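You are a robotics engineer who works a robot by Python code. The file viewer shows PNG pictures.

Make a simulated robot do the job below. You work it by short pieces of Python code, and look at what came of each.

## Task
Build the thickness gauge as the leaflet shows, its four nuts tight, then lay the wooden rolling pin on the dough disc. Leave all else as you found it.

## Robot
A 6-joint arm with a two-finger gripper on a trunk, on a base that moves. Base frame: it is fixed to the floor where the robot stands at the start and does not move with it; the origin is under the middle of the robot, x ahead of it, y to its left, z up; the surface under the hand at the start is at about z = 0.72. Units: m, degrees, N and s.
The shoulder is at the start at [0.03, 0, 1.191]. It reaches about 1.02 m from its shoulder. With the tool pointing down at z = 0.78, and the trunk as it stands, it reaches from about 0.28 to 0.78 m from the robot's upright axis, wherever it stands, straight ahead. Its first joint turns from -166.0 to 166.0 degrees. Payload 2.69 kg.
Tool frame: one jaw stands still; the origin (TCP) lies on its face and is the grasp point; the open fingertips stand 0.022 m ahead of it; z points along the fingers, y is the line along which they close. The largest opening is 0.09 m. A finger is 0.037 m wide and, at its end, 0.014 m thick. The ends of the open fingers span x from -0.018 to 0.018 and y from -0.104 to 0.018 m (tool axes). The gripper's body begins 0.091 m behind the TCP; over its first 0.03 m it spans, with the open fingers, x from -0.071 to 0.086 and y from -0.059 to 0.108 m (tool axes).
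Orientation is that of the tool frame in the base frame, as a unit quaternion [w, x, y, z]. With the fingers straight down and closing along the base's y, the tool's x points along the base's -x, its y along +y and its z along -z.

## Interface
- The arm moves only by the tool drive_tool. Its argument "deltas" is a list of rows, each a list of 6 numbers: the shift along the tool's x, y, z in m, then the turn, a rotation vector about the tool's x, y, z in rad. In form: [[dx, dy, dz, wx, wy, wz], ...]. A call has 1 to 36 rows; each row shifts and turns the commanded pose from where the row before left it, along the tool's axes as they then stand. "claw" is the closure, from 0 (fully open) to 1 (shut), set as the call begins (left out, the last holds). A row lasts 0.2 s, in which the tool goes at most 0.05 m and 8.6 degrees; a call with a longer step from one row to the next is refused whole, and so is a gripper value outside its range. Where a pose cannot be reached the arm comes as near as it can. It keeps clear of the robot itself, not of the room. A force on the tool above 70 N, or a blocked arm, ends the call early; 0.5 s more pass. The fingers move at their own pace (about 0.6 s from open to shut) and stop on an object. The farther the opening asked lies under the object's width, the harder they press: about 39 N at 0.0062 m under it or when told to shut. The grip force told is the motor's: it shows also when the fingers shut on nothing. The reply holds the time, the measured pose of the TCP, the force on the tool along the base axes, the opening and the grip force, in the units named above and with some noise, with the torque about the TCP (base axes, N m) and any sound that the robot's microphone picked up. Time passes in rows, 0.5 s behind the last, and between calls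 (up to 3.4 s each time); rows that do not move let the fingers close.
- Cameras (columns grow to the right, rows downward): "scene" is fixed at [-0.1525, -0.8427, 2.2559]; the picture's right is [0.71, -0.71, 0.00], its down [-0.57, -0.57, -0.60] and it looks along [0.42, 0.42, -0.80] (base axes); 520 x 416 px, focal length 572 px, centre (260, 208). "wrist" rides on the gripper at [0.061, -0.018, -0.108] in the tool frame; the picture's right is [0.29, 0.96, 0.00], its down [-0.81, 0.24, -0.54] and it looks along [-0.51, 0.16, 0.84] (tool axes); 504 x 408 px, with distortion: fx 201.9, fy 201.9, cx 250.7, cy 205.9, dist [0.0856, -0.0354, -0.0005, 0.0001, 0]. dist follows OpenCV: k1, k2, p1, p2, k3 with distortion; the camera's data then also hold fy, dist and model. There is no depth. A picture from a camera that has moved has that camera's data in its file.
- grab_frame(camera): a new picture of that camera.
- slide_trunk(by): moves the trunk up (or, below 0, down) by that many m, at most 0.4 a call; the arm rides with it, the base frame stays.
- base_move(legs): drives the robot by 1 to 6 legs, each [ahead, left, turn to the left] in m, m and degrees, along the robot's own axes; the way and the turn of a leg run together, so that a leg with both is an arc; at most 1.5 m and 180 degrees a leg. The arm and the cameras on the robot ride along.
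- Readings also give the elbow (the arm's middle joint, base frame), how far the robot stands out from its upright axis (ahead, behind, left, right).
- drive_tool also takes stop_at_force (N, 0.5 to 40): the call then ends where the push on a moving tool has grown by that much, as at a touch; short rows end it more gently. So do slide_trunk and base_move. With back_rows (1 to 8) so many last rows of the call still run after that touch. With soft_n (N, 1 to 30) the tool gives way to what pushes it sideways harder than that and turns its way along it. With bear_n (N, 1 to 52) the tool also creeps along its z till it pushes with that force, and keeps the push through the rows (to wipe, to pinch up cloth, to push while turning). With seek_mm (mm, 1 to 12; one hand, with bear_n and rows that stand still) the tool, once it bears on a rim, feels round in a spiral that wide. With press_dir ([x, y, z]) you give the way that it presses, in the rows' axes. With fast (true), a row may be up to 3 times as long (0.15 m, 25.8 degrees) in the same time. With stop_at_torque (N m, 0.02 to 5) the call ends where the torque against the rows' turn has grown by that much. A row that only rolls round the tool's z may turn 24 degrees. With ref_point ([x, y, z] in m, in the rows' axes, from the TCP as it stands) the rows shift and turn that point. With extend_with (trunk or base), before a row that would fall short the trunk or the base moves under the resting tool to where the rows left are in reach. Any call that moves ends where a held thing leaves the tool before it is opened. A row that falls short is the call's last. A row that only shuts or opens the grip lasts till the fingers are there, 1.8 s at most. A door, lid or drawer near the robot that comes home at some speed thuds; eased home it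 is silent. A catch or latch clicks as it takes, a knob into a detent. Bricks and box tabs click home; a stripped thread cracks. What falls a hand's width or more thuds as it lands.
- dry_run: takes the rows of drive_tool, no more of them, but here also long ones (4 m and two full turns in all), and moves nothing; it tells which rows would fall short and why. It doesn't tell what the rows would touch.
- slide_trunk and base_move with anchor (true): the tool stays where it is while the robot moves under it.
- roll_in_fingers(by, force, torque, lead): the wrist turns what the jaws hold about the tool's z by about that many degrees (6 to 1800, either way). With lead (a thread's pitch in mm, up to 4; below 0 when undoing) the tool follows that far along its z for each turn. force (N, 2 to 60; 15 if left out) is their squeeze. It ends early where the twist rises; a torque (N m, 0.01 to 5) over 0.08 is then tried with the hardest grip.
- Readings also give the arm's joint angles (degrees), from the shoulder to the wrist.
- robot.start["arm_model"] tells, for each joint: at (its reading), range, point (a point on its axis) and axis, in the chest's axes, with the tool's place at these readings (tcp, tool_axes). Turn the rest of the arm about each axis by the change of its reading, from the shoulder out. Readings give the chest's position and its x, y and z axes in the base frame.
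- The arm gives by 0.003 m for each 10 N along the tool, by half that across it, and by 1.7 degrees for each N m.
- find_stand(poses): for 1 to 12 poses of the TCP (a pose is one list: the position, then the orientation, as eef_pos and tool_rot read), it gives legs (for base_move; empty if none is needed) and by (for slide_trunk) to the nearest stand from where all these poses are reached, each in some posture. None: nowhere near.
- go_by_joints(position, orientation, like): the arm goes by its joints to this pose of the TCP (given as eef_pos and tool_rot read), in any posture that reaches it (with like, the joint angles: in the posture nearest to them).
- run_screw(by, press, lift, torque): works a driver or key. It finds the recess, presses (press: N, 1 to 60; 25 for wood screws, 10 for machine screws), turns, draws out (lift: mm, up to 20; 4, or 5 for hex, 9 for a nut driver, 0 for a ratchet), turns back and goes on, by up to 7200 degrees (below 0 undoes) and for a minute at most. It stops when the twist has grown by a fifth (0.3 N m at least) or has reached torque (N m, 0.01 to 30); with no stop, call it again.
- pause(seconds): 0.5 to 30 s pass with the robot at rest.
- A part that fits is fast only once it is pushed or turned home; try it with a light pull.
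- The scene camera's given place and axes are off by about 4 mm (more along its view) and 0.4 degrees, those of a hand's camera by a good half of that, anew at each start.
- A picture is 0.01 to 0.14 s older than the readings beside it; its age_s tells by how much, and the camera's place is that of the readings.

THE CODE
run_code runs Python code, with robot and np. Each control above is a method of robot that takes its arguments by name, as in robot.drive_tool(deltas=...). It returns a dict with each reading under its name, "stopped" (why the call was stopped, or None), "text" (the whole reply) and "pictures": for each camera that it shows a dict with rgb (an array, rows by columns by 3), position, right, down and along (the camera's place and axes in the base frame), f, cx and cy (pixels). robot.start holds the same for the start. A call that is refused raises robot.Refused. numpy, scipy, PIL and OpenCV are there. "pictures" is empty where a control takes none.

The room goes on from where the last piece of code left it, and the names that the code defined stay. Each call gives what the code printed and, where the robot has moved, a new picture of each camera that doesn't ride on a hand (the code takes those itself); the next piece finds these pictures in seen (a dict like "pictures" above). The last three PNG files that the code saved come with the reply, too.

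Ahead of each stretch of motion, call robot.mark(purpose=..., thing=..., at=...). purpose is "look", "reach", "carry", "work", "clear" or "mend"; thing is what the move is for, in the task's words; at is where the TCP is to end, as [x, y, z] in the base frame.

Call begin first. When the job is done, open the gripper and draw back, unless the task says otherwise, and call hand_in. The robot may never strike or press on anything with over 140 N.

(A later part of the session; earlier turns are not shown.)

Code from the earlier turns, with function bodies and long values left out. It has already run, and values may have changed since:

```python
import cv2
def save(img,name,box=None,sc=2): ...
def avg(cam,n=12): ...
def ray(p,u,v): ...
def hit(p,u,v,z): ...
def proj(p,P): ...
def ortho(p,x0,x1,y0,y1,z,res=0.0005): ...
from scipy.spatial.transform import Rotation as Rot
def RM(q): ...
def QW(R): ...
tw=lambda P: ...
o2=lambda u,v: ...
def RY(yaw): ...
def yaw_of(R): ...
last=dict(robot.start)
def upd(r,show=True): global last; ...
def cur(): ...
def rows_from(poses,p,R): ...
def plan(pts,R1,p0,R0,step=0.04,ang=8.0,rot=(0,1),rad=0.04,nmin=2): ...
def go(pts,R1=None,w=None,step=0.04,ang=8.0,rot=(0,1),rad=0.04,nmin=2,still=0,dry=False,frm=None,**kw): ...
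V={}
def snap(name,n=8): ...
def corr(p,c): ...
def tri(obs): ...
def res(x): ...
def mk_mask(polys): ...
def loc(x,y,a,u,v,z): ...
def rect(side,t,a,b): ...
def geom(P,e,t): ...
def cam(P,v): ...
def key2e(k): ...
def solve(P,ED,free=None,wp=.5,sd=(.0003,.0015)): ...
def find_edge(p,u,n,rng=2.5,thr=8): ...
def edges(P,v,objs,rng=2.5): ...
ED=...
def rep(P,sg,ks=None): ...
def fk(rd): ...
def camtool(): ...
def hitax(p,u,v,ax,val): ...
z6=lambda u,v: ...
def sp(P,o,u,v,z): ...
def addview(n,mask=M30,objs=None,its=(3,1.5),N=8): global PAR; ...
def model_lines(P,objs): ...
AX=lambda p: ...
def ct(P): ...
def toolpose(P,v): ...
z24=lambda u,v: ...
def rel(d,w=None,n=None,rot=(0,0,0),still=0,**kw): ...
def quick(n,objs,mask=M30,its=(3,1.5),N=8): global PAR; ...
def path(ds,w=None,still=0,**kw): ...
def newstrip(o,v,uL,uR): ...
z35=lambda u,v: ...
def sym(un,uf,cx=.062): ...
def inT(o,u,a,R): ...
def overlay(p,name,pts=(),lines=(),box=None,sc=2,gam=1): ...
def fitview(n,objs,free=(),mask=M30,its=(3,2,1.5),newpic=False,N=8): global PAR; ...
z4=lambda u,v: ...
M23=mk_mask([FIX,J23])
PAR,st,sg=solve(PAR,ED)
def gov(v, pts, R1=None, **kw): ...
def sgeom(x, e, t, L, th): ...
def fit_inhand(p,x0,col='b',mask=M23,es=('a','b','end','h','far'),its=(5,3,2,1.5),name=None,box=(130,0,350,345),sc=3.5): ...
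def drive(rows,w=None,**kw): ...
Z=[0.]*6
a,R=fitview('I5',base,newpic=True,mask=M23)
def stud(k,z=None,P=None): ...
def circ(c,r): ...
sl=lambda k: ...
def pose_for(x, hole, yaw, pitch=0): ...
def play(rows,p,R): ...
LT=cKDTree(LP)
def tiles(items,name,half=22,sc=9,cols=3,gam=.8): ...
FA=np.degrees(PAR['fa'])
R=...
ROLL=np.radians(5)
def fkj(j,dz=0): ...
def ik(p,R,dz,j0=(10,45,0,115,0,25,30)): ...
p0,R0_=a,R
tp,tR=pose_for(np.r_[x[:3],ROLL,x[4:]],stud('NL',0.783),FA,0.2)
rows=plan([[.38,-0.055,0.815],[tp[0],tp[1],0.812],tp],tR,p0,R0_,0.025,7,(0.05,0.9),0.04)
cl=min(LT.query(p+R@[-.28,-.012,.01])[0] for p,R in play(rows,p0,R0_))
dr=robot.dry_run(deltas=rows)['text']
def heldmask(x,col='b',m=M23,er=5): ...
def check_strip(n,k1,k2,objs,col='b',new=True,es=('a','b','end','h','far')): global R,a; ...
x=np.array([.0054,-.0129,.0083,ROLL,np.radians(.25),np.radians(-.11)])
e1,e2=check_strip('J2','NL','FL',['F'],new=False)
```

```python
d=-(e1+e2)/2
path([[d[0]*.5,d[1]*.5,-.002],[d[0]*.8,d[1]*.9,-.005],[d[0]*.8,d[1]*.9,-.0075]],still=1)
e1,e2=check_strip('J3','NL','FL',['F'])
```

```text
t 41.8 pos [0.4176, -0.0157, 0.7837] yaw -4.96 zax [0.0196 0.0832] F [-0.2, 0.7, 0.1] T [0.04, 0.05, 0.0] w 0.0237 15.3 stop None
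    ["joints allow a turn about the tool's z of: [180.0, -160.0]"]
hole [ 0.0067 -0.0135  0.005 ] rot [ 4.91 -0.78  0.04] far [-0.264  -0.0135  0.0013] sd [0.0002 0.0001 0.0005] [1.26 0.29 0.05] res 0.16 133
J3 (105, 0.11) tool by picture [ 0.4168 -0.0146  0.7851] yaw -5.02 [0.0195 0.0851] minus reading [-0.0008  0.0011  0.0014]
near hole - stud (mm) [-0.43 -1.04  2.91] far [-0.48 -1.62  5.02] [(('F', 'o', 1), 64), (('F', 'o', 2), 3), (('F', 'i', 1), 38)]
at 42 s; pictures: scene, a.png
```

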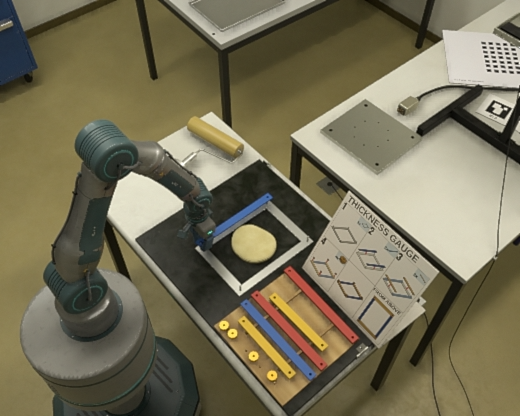

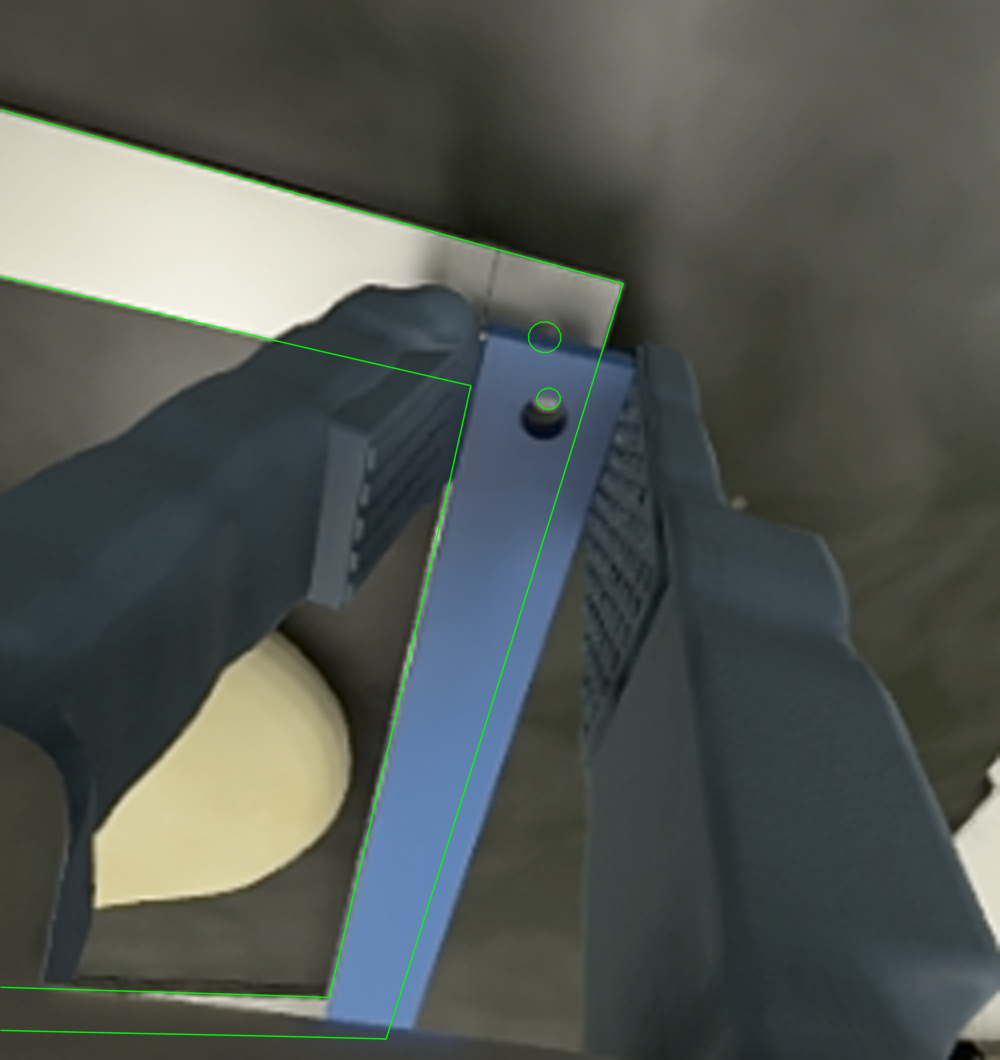

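```python
def path(ds,w=None,still=0,rot=(0,0,0),nrot=1,**kw):
    p,R=cur();poses=[(p+np.array(d,float),Rot.from_rotvec(np.radians(rot)*min(1,(i+1)/nrot)).as_matrix()@R) for i,d in enumerate(ds)]
    return drive(rows_from(poses,p,R)+[Z]*still,w,**kw)
path([[.0002,.0007,-.001],[.0002,.0007,-.003],[.0002,.0007,-.005],[.0002,.0007,-.007],[.0002,.0007,-.009]],rot=(0,0,.1),still=1,stop_at_force=2.5)
e1,e2=check_strip('J4','NL','FL',['F'])
def scene(n,box,sc=8,name='b.png',**kw):
    V[n]=avg('scene',10);overlay(cam(PAR,n),name,box=box,sc=sc,**kw)
scene('S2',(185,175,305,270))
```

```text
t 43.1 pos [0.4182, -0.0136, 0.7806] yaw -4.96 zax [0.0176 0.0833] F [-1.7, 1.2, -0.1] T [0.03, 0.1, -0.01] w 0.0237 15.2 stop stopped in row 4: the force on the tool changed by as much as was asked; the commanded pose now lies on the row's line, as far along as the tool got
    ["joints allow a turn about the tool's z of: [180.0, -160.0]", "stopped in row 4: the force on the tool changed by as much as was asked; the commanded pose now lies on the row's line, as far along as the tool got"]
hole [ 0.0057 -0.013   0.0077] rot [ 5.97 -3.31  0.6 ] far [-0.2645 -0.015  -0.008 ] sd [0.0002 0.0001 0.0006] [1.27 0.29 0.07] res 0.15 102
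J4 (103, 0.12) tool by picture [ 0.417  -0.0132  0.7806] yaw -5.02 [0.0203 0.0831] minus reading [-0.0012  0.0004  0.    ]
near hole - stud (mm) [-0.29  0.34 -1.57] far [-0.35 -0.29  0.79] [(('F', 'o', 1), 64), (('F', 'o', 2), 2), (('F', 'i', 1), 37)]
at 43 s; pictures: scene, a.png, b.png
```

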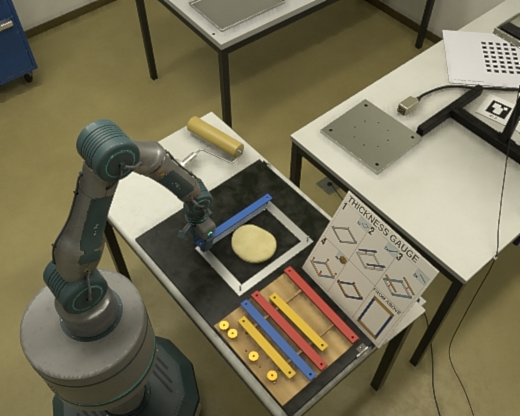

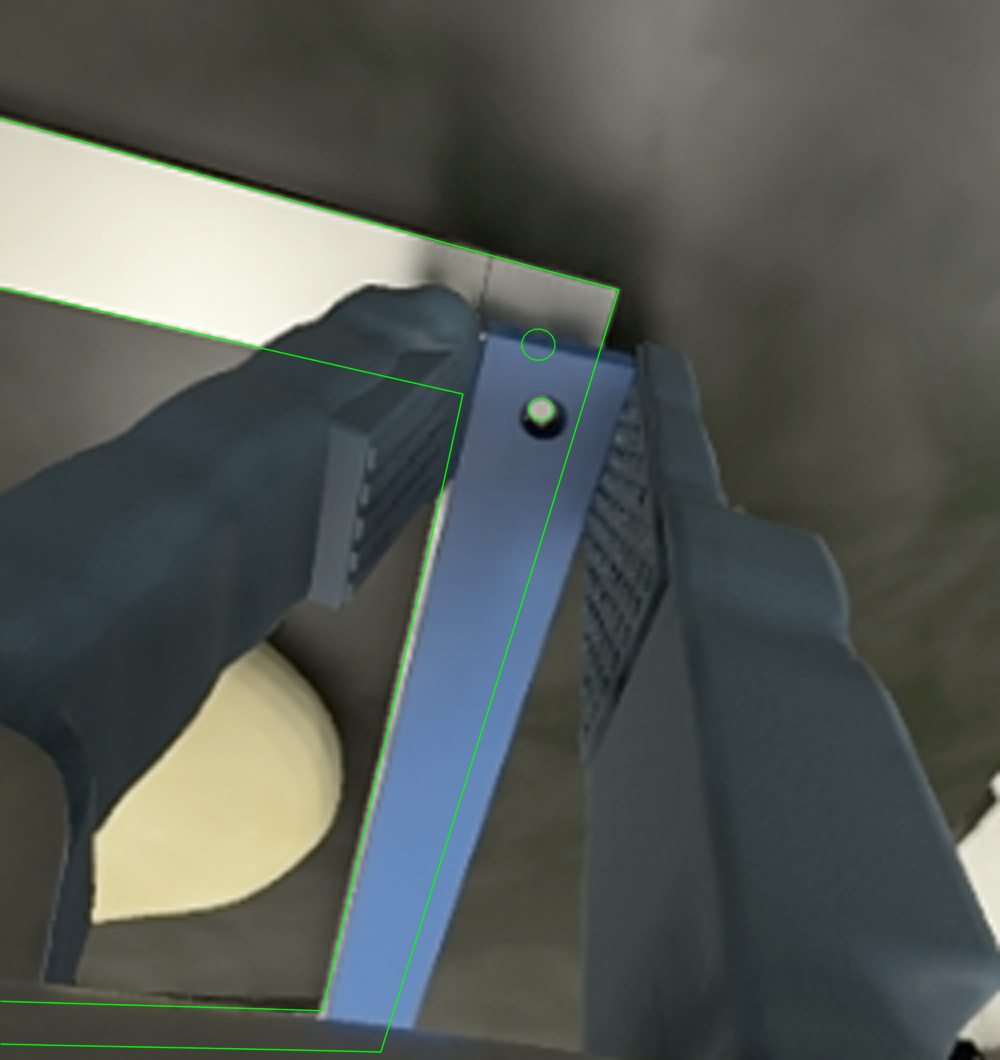

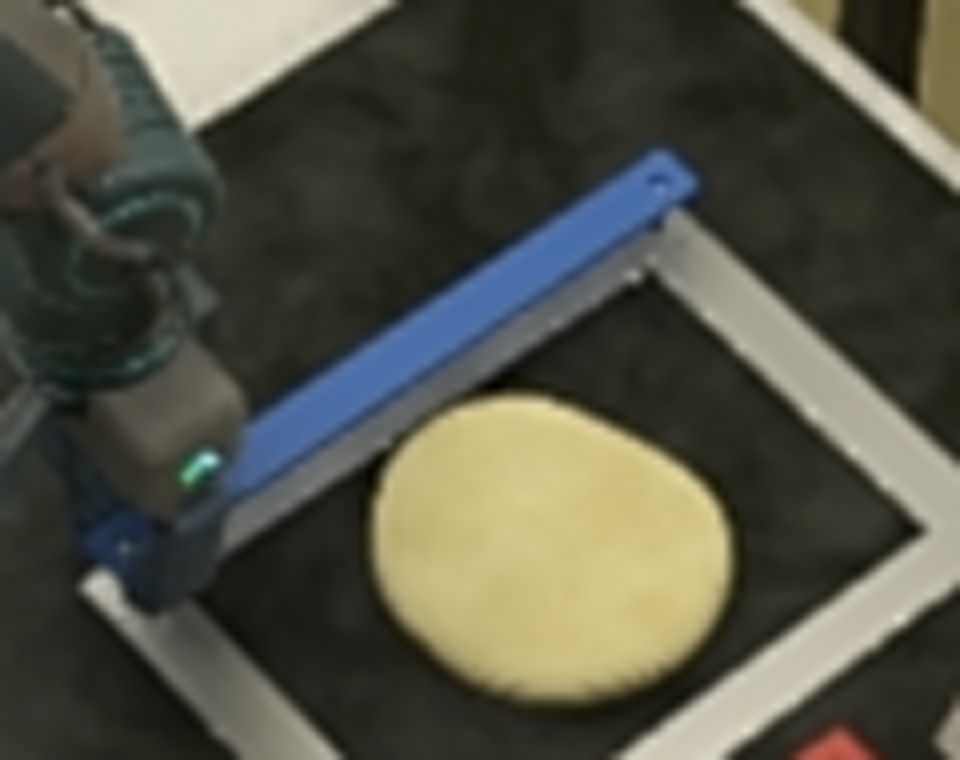

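```python
path([[-.0001,0,-.002],[-.0002,0,-.004],[-.0002,0,-.006]],rot=(0,0,.08),still=2,stop_at_force=5)
e1,e2=check_strip('J5','NL','FL',['F'])
scene('S3',(235,180,295,225),sc=14,pts=[stud('FL')])
```

```text
t 44.5 pos [0.4175, -0.0136, 0.7743] yaw -5.08 zax [0.0197 0.0831] F [-3.0, 1.2, 1.9] T [0.0, 0.11, -0.05] w 0.0237 15.2 stop stopped in row 5: the force on the tool changed by as much as was asked; the commanded pose now lies on the row's line, as far along as the tool got
    ['mean force: [-4.3, -0.06, 0.43]', "joints allow a turn about the tool's z of: [180.0, -160.0]", "stopped in row 5: the force on the tool changed by as much as was asked; the commanded pose now lies on the row's line, as far along as the tool got"]
hole [ 0.0077 -0.0139  0.0027] rot [ 5.11 -0.51 -0.01] far [-0.2631 -0.0137  0.0003] sd [0.0003 0.0001 0.0006] [1.48 0.28 0.05] res 0.15 124
J5 (101, 0.09) tool by picture [ 0.4168 -0.0138  0.7768] yaw -5.07 [0.0186 0.0841] minus reading [-0.0007 -0.0002  0.0025]
near hole - stud (mm) [-0.48 -0.22 -5.42] far [-0.56 -1.08 -3.57] [(('F', 'o', 1), 64), (('F', 'o', 2), 2), (('F', 'i', 1), 35)]
at 45 s; pictures: scene, a.png, b.png
```

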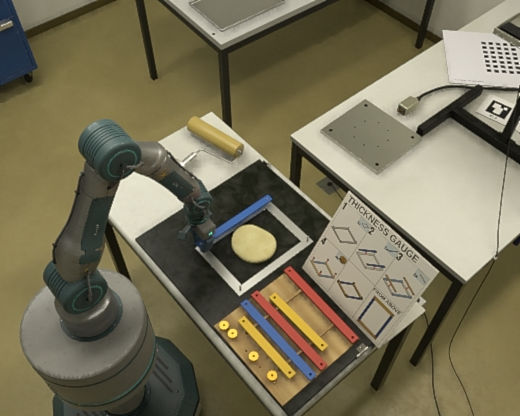

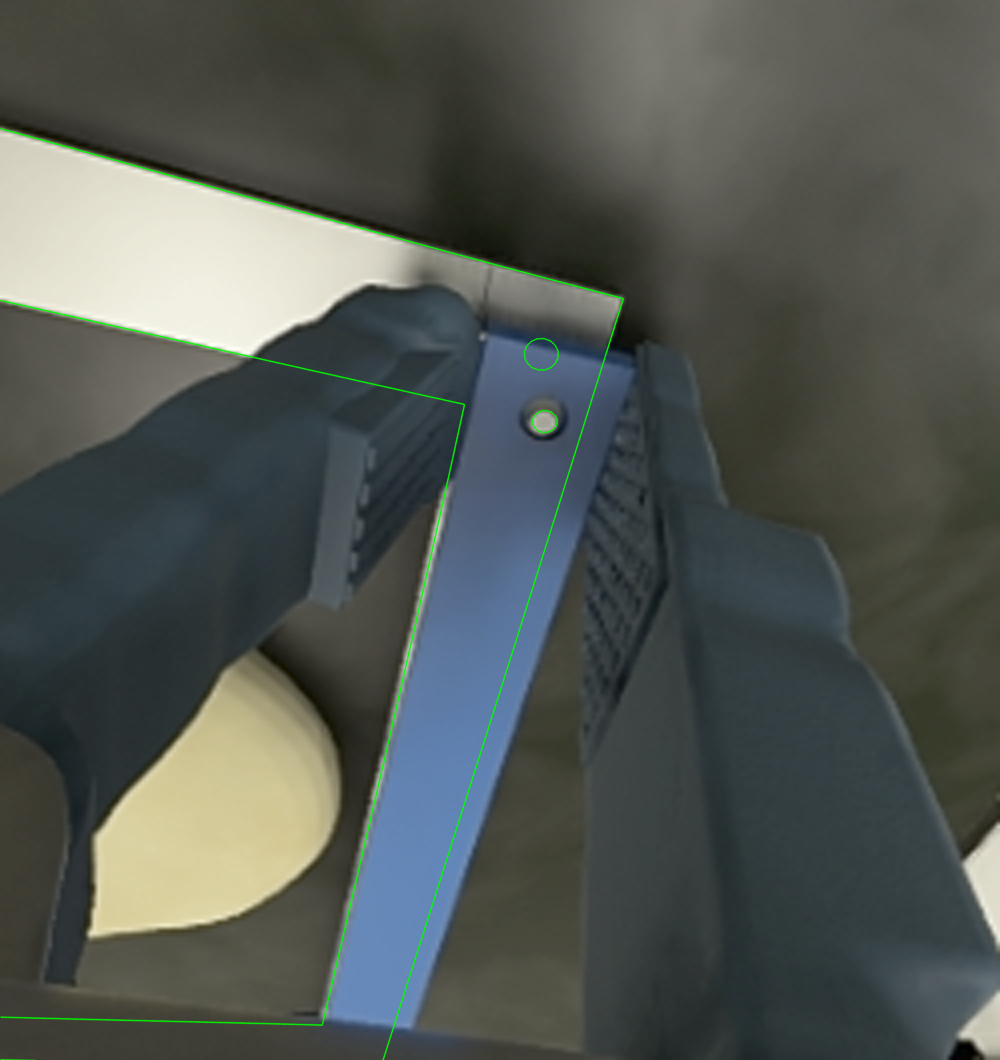

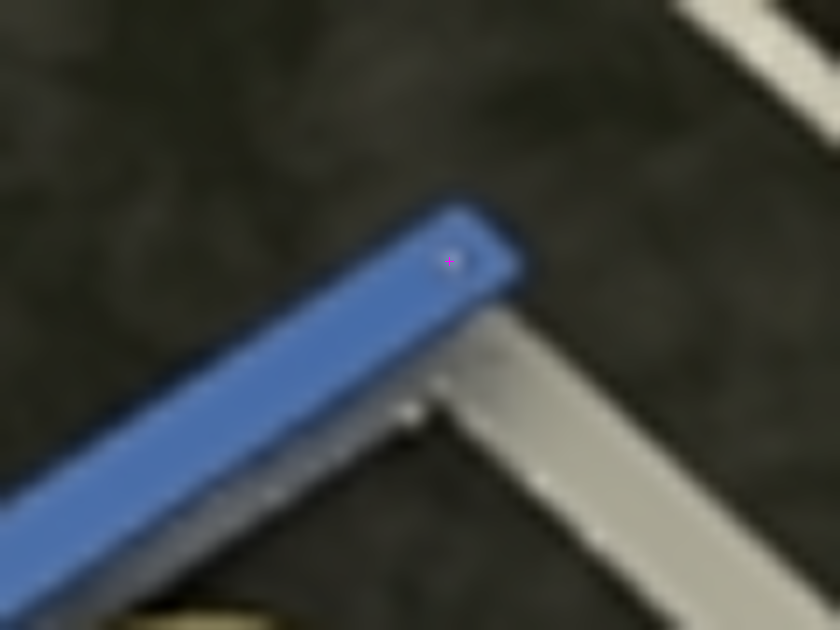

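```python
path([[-.0006,0,-.002],[-.0007,0,-.005],[-.0007,0,-.008],[-.0007,0,-.011],[-.0007,0,-.0128]],rot=(0,.2,.05),nrot=3,still=2,stop_at_force=8)
e1,e2=check_strip('J6','NL','FL',['F'])
scene('S3',(185,175,305,270),pts=[stud('FL')])
```

```text
t 46.3 pos [0.4163, -0.0137, 0.7617] yaw -5.06 zax [0.0116 0.0815] F [0.5, -0.4, -0.7] T [0.01, 0.08, -0.02] w 0.0237 15.6 stop None
    ['mean force: [-0.66, -0.74, 0.95]', "joints allow a turn about the tool's z of: [180.0, -160.0]"]
hole [ 0.0065 -0.0136  0.0053] rot [ 3.67 -1.19  0.01] far [-0.2642 -0.0134 -0.0003] sd [0.0002 0.0001 0.0005] [1.16 0.29 0.05] res 0.16 140
J6 (91, 0.11) tool by picture [ 0.4165 -0.0154  0.7634] yaw -5.01 [0.0121 0.0804] minus reading [ 0.0002 -0.0017  0.0017]
near hole - stud (mm) [ -0.81  -1.9  -18.66] far [ -0.86  -2.47 -18.46] [(('F', 'o', 1), 58), (('F', 'i', 1), 33)]
at 46 s; pictures: scene, a.png, b.png
```

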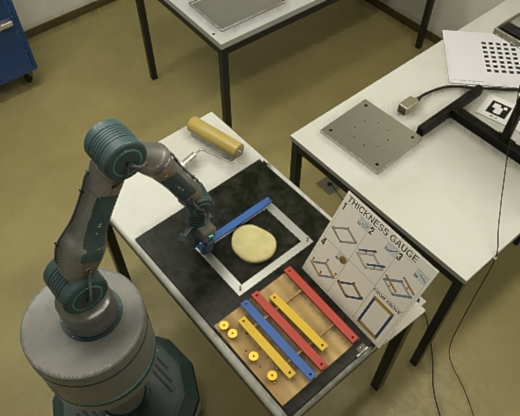

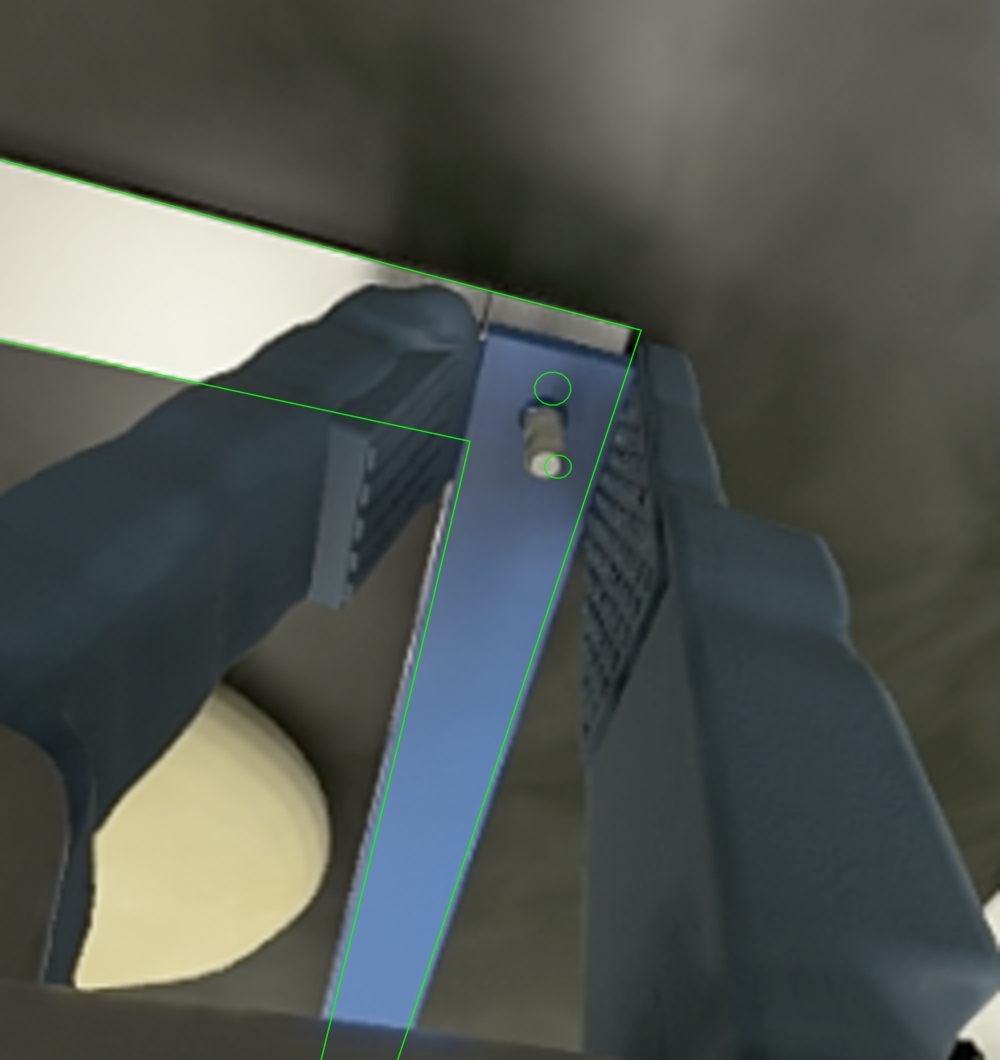

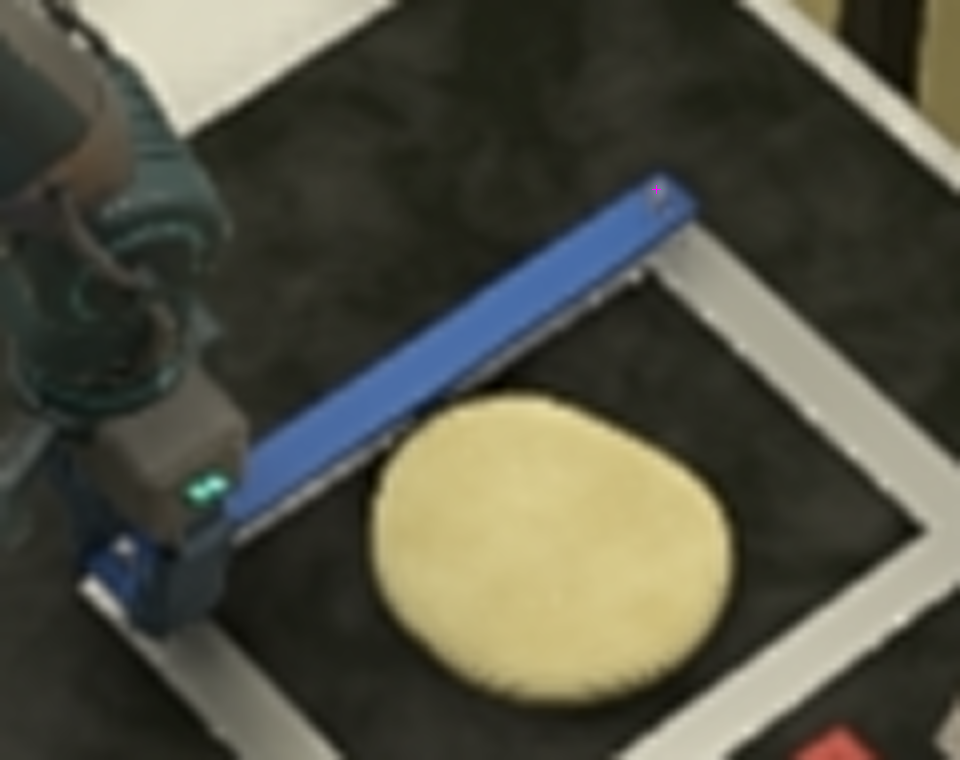

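```python
def RT(yaw,tilt): return RY(yaw)@Rot.from_rotvec([-np.radians(tilt),0,0]).as_matrix()
TIP=np.array([0,-0.001,0.0238])
aE,RE=toolpose(PAR,'E');inT('r2',.042,aE,RE)
gR=RT(np.degrees(PAR['b1a'])-180,5)
gp=sp(PAR,'b1',0.1308,-PAR['hw']+0.003,0.768)-gR@TIP;print(gp)
p0,R0_=cur()
pts=[p0+[0,0.0015,0.042],gp+[0,0.004,0.018],gp]
rows=plan(pts,gR,p0+[0,0.0015,0.001],R0_,0.035,8,(0.12,0.92),0.03);dr=robot.dry_run(deltas=rows)['text'];print(len(rows),dr);assert'every row'in dr
robot.mark(purpose='clear',thing='first blue strip',at=[float(v) for v in p0+[0,0.0015,0.001]])
path([[0,0.0005,0.0005],[0,0.0015,0.001]],w=0.032)
overlay(snap('J7'),'a.png',box=(100,80,350,345),sc=3,gam=.7)
robot.mark(purpose='reach',thing='second blue strip',at=[float(gp[0])+.005,float(gp[1]),0.768])
go(pts,gR,step=0.035,rot=(0.12,0.92),rad=0.03,still=2)
base=['F','y1','r3']
a,R=fitview('K0',base+['b1','r1'],newpic=True)
def tipin(o):
    T=a+R@TIP;B=a+R@(TIP+[0,.0187,0]);c,s=np.cos(PAR[o+'a']),np.sin(PAR[o+'a']);f=lambda T:np.array([(T[0]-PAR[o+'x'])*c+(T[1]-PAR[o+'y'])*s,(T[0]-PAR[o+'x'])*s-(T[1]-PAR[o+'y'])*c,T[2]-PAR['z_'+o[0]]])
    print(o,'tip (along, across +X, above top) mm',(f(T)*1e3).round(1),'back',(f(B)*1e3).round(1));return f(T)
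tipin('b1');tipin('r1')
overlay(cam(PAR,'K0'),'c.png',lines=model_lines(PAR,base+['b1','r1']),sc=2.4,gam=.7)
scene('S3',(185,175,305,270),pts=[stud('FL')])
```

```text
r2 [array([0.0012, 0.0112, 0.0239]), array([0.0012, 0.0348, 0.0238])]
[ 0.3759 -0.276   0.7918]
16 every row is in reach
t 47.2 pos [0.4179, -0.0127, 0.7632] yaw -5.05 zax [0.0096 0.0816] F [-0.7, -0.3, 0.2] T [-0.06, 0.02, 0.0] w 0.0317 0.2 stop None
    ["joints allow a turn about the tool's z of: [180.0, -160.0]"]
t 51.7 pos [0.374, -0.2755, 0.7905] yaw -94.85 zax [ 0.0946 -0.0026] F [0.2, -1.2, 0.1] T [0.02, 0.0, 0.01] w 0.0317 0.1 stop None
    ['mean force: [0.09, -0.07, -0.08]', "joints allow a turn about the tool's z of: [120.0, -220.0]"]
K0 (367, 0.16) tool by picture [ 0.3747 -0.2761  0.7903] yaw -94.79 [ 0.0929 -0.0031] minus reading [ 0.0007 -0.0006 -0.0002]
b1 tip (along, across +X, above top) mm [130.7   7.8   9.1] back [130.7  26.4  10.9]
r1 tip (along, across +X, above top) mm [130.7 -32.6   4.1] back [130.7 -13.9   5.8]
at 52 s; pictures: scene, a.png, c.png, b.png
```

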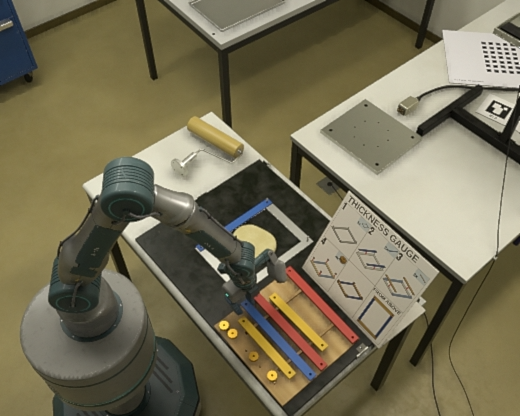

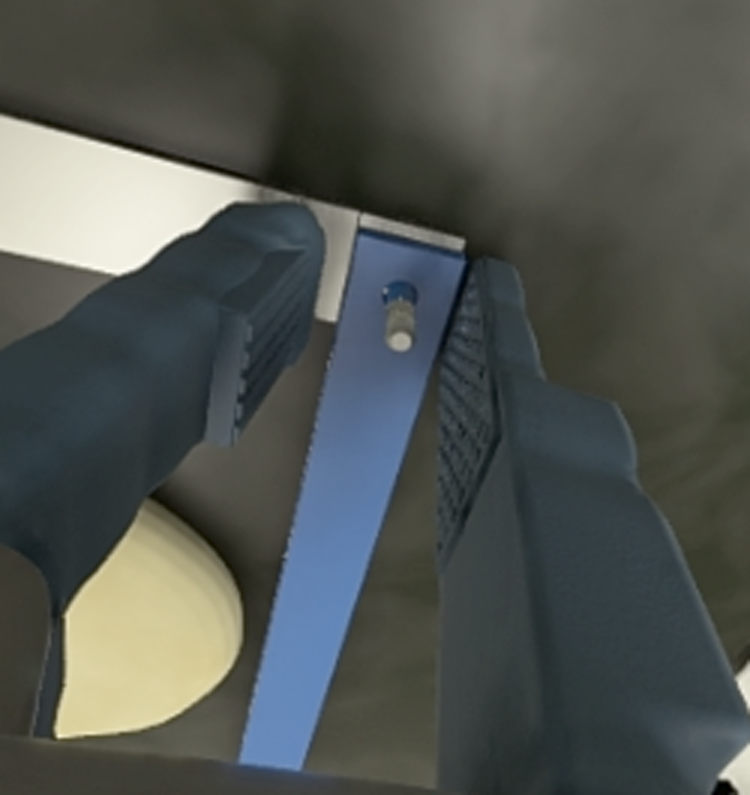

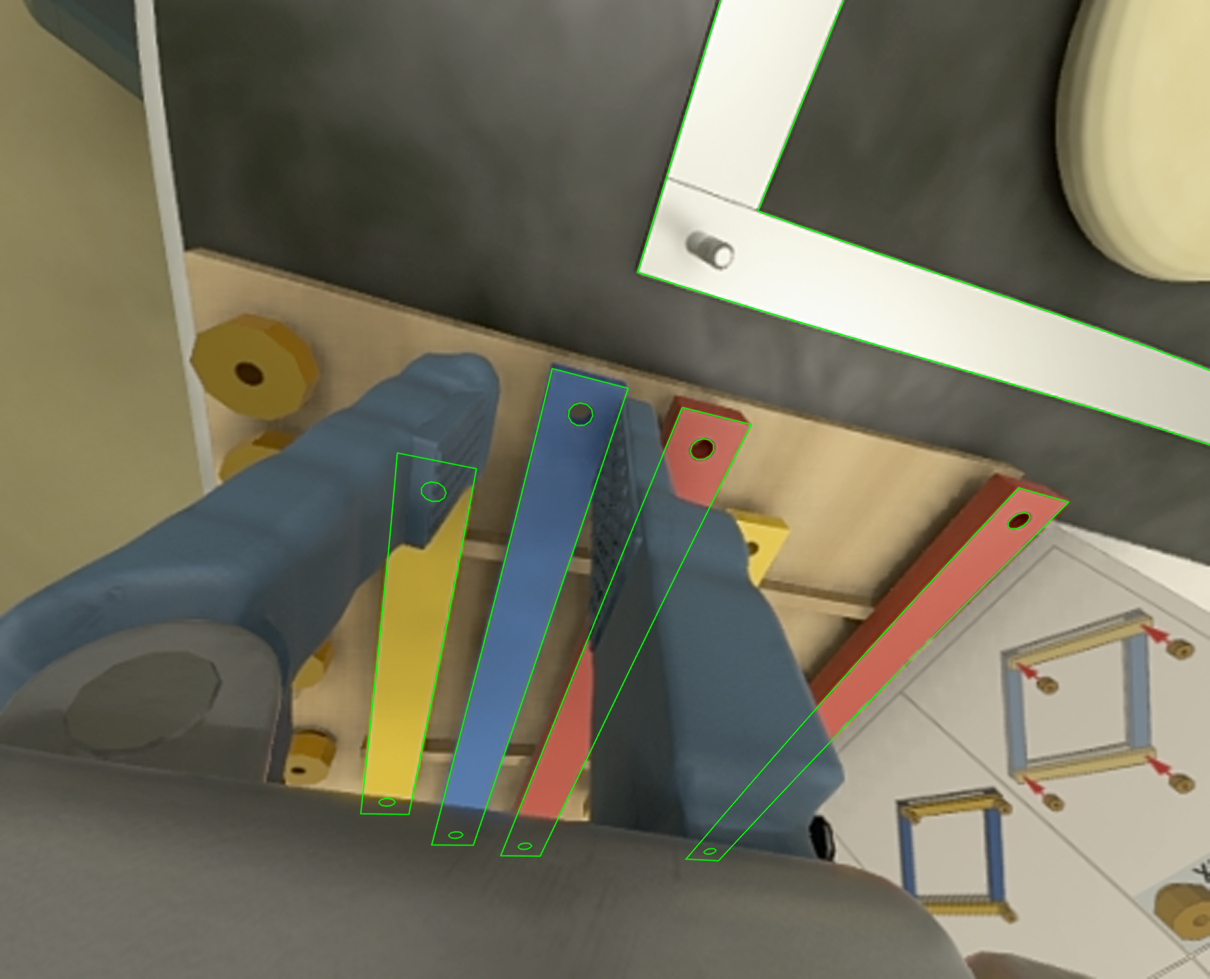

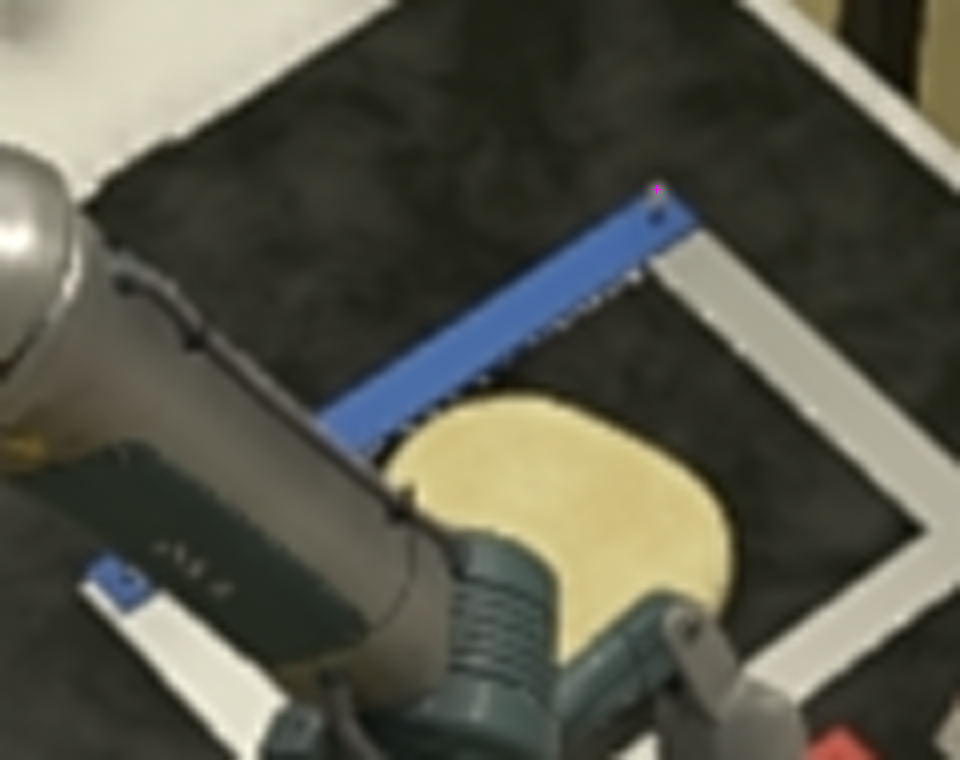

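```python
path([[-.0005,0,-.003],[-.0005,0,-.006],[-.0005,0,-.0082]],still=1)
a,R=fitview('K1',base+['b1','r1'],newpic=True);T=tipin('b1');tipin('r1')
```

```text
t 52.6 pos [0.3752, -0.2763, 0.783] yaw -94.85 zax [ 0.0946 -0.0026] F [-0.7, -0.3, 0.6] T [-0.01, 0.01, -0.01] w 0.0317 0.2 stop None
    ["joints allow a turn about the tool's z of: [120.0, -220.0]"]
K1 (367, 0.17) tool by picture [ 0.3751 -0.2761  0.7829] yaw -94.80 [ 0.0935 -0.003 ] minus reading [-0.0001  0.0002 -0.0001]
b1 tip (along, across +X, above top) mm [130.7   8.3   1.8] back [130.7  26.9   3.5]
r1 tip (along, across +X, above top) mm [130.7 -32.1  -3.3] back [130.7 -13.5  -1.6]
at 53 s; pictures: scene
```

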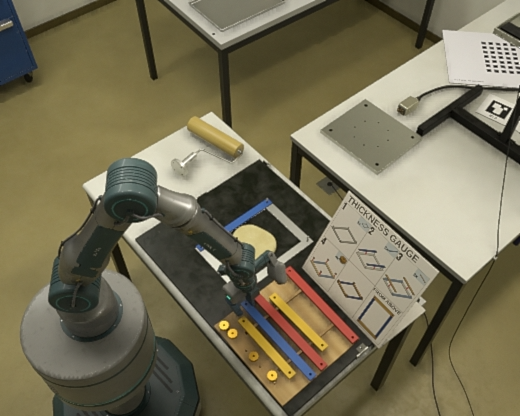

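```python
path([[.0025,-.0001,-.0007],[.005,-.0002,-.0009],[.0065,-.0002,-.002],[.0066,-.0002,-.005],[.0062,-.0002,-.009],[.0058,-.0002,-.0125],[.0056,-.0002,-.0143]],still=1,stop_at_force=5)
a,R=fitview('K2',base,newpic=True);T=tipin('b1')
x,_=fit_inhand(V['K2'],[.0048,-.014,.009,ROLL,0,0],name='a.png',box=(130,120,350,345),sc=4)
```

```text
t 54.4 pos [0.3808, -0.2756, 0.7701] yaw -94.86 zax [ 0.0931 -0.004 ] F [0.4, 0.3, 0.3] T [-0.03, 0.0, 0.01] w 0.0317 0.0 stop None
    ["joints allow a turn about the tool's z of: [120.0, -220.0]"]
K2 (290, 0.18) tool by picture [ 0.381  -0.2766  0.7696] yaw -94.84 [ 0.094  -0.0022] minus reading [ 0.0002 -0.001  -0.0005]
b1 tip (along, across +X, above top) mm [130.7  14.1 -11.6] back [130.7  32.7  -9.9]
hole [ 0.005  -0.0141  0.0103] rot [ 5.33 -0.5   0.01] far [-0.2658 -0.014   0.0079] sd [0.0002 0.     0.0004] [1.02 0.23 0.03] res 0.13 151
at 54 s; pictures: scene, a.png
```

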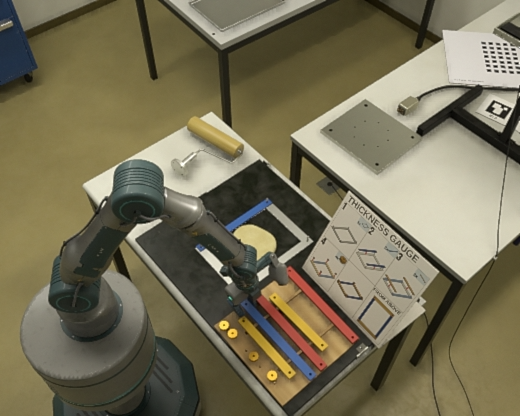

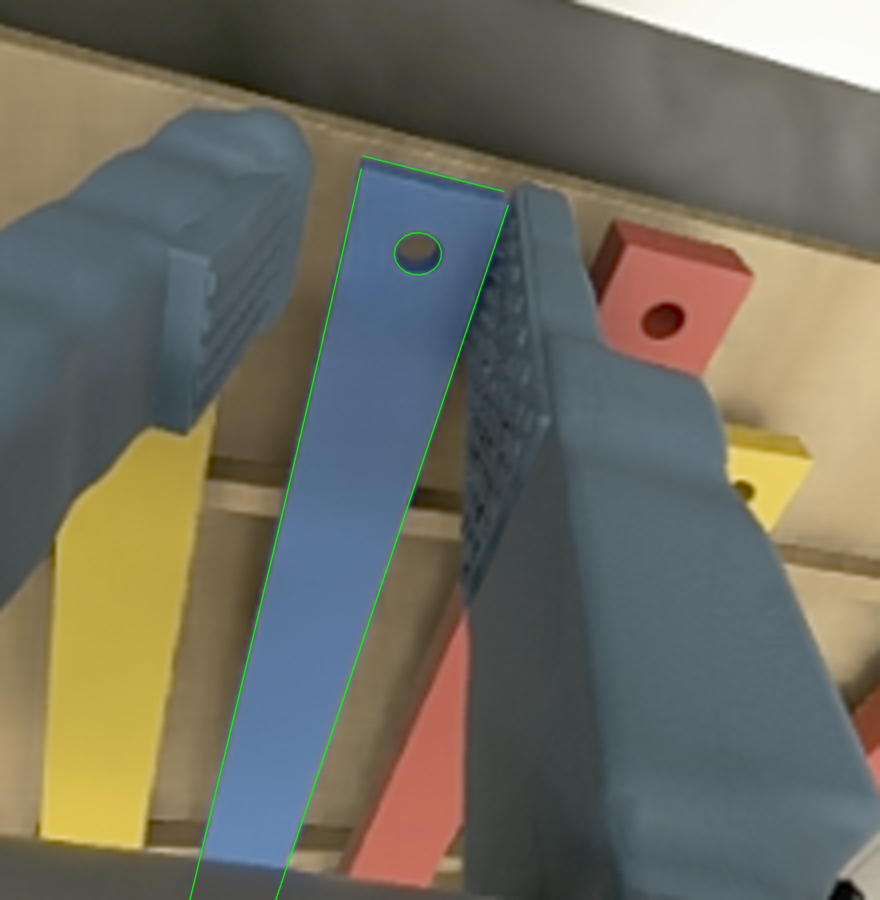

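```python
path([[-.0004,0,-.0012]])
drive([Z,Z],w=0.021)
a,R=fitview('K3',base,newpic=True,mask=M23);T=tipin('b1')
x,_=fit_inhand(V['K3'],[.0048,-.013,.009,ROLL,0,0],name='a.png',box=(130,120,350,345),sc=4)
```

```text
t 54.9 pos [0.3802, -0.2764, 0.7683] yaw -94.78 zax [ 0.0932 -0.0039] F [-0.6, 0.0, -0.2] T [0.02, -0.03, 0.03] w 0.0317 0.0 stop None
    ["joints allow a turn about the tool's z of: [120.0, -220.0]"]
t 55.6 pos [0.3798, -0.2761, 0.7681] yaw -94.85 zax [ 0.0918 -0.0025] F [0.8, 0.3, 2.1] T [0.0, 0.0, -0.01] w 0.0235 15.7 stop None
    ['mean force: [-0.11, -0.05, 0.31]', "joints allow a turn about the tool's z of: [120.0, -220.0]"]
K3 (290, 0.19) tool by picture [ 0.3807 -0.2763  0.7682] yaw -94.84 [ 0.091  -0.0016] minus reading [ 0.0009 -0.0002  0.0001]
b1 tip (along, across +X, above top) mm [131.   13.7 -13. ] back [131.   32.3 -11.3]
hole [ 0.0045 -0.013   0.0084] rot [ 4.64 -0.37  0.09] far [-0.2662 -0.0134  0.0067] sd [0.0002 0.     0.0004] [0.94 0.23 0.03] res 0.13 148
at 56 s; pictures: scene, a.png
```

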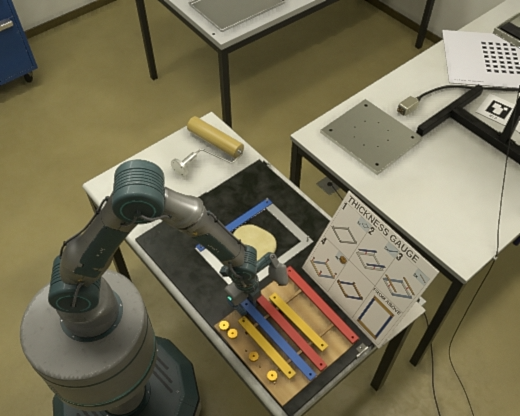

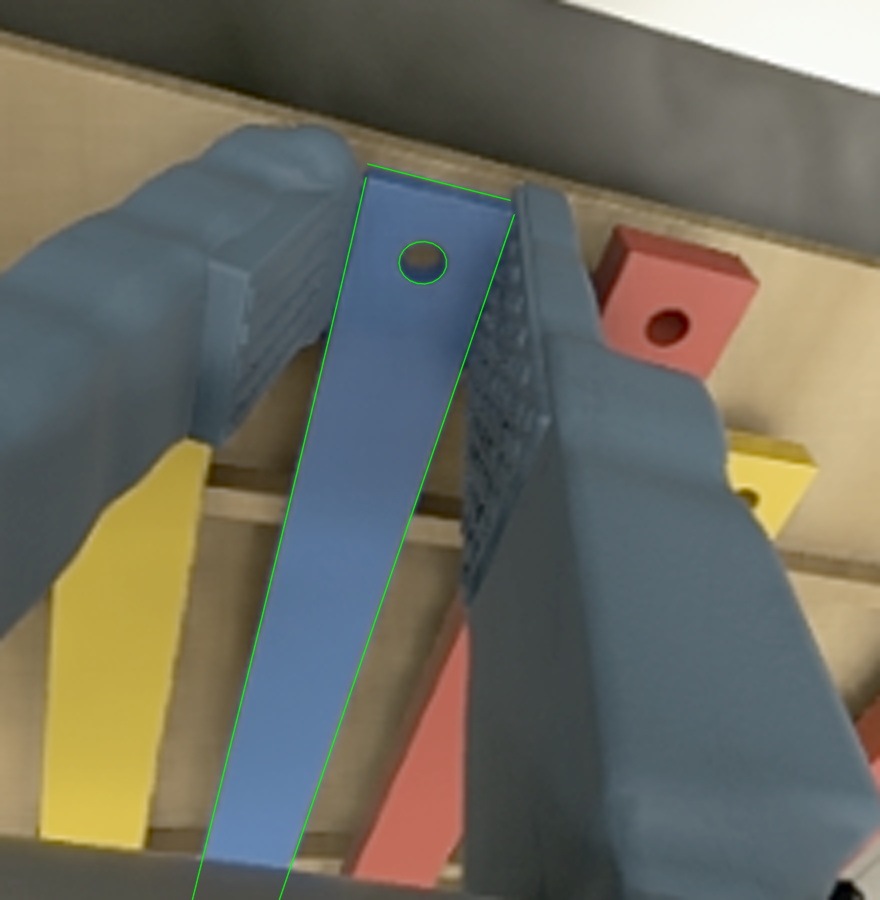

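```python
tp,tR=pose_for(np.r_[x[:3],ROLL,x[4:]],stud('NR',0.781),FA,0.0)
robot.mark(purpose='carry',thing='second blue strip',at=[float(tp[0]),float(tp[1]),0.763])
go(cur()[0]+[-0.001,0.002,0.02],step=0.01)
a,R=fitview('K4',base,newpic=True,mask=M23)
x,_=fit_inhand(V['K4'],np.r_[x[:3],ROLL,x[4:]],its=(1.5,1,1),name='c.png',box=(130,120,350,345),sc=3);x[3]=ROLL
assert last['finger_force']>10 and abs(x[4])<.02 and x[2]<.01
tp,tR=pose_for(x,stud('NR',0.781),FA,0.0);p0,R0_=a,R
for via in([.35,-.17,.83],[.34,-.165,.83],[.33,-.16,.835],[.32,-.15,.84],[.31,-.15,.845]):
    rows=plan([p0+[-.003,.008,.03],via,[tp[0],tp[1],0.812],tp],tR,p0,R0_,0.025,7,(0.1,0.78),0.04)
    cl=min(LT.query(p+R@[-.28,-.02,.01])[0] for p,R in play(rows,p0,R0_));print(via,cl,len(rows))
    if cl>.025:break
dr=robot.dry_run(deltas=rows)['text'];print(dr);assert cl>.025 and'every row'in dr
drive(rows+[Z,Z])
e1,e2=check_strip('K5','NR','FR',['F','y1','r3'])
overlay(cam(PAR,'K5'),'b.png',lines=model_lines(PAR,base),sc=2.4,gam=.7)
```

```text
t 56.9 pos [0.3779, -0.2752, 0.7874] yaw -94.76 zax [0.0906 0.0019] F [-0.2, -0.6, -0.1] T [0.1, -0.02, 0.01] w 0.0235 15.2 stop None
    ["joints allow a turn about the tool's z of: [120.0, -220.0]"]
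K4 (272, 0.19) tool by picture [ 0.3796 -0.2753  0.7876] yaw -94.82 [0.0904 0.0013] minus reading [ 0.0017 -0.0001  0.0002]
hole [ 0.0049 -0.013   0.0077] rot [ 4.03 -0.22  0.09] far [-0.2659 -0.0134  0.0066] sd [0.0002 0.     0.0004] [0.96 0.24 0.04] res 0.17 150
[0.35, -0.17, 0.83] 0.013690945932897857 21
[0.34, -0.165, 0.83] 0.014798711933280773 21
[0.33, -0.16, 0.835] 0.018036319513072396 21
[0.32, -0.15, 0.84] 0.02602055096948748 21
every row is in reach
t 61.5 pos [0.399, -0.2068, 0.7909] yaw -4.81 zax [0.0014 0.08  ] F [0.0, 0.6, -0.7] T [0.05, 0.09, -0.01] w 0.0235 14.9 stop None
    ['mean force: [0.13, 0.08, -0.7]', "joints allow a turn about the tool's z of: [200.0, -140.0]"]
hole [ 0.0049 -0.0131  0.0077] rot [ 4.31 -0.94  0.22] far [-0.2658 -0.0139  0.0033] sd [0.0002 0.     0.0004] [1.04 0.24 0.04] res 0.12 143
K5 (230, 0.21) tool by picture [ 0.3999 -0.2057  0.7904] yaw -4.78 [0.0032 0.0792] minus reading [ 0.0009  0.0011 -0.0005]
near hole - stud (mm) [-0.71  2.32  8.97] far [-0.75  1.82  9.03] [(('F', 'o', 1), 57), (('F', 'o', 2), 2), (('F', 'o', 3), 26), (('F', 'i', 0), 9), (('F', 'i', 1), 31), (('F', 'i', 2), 22)]
at 62 s; pictures: scene, c.png, a.png, b.png
```

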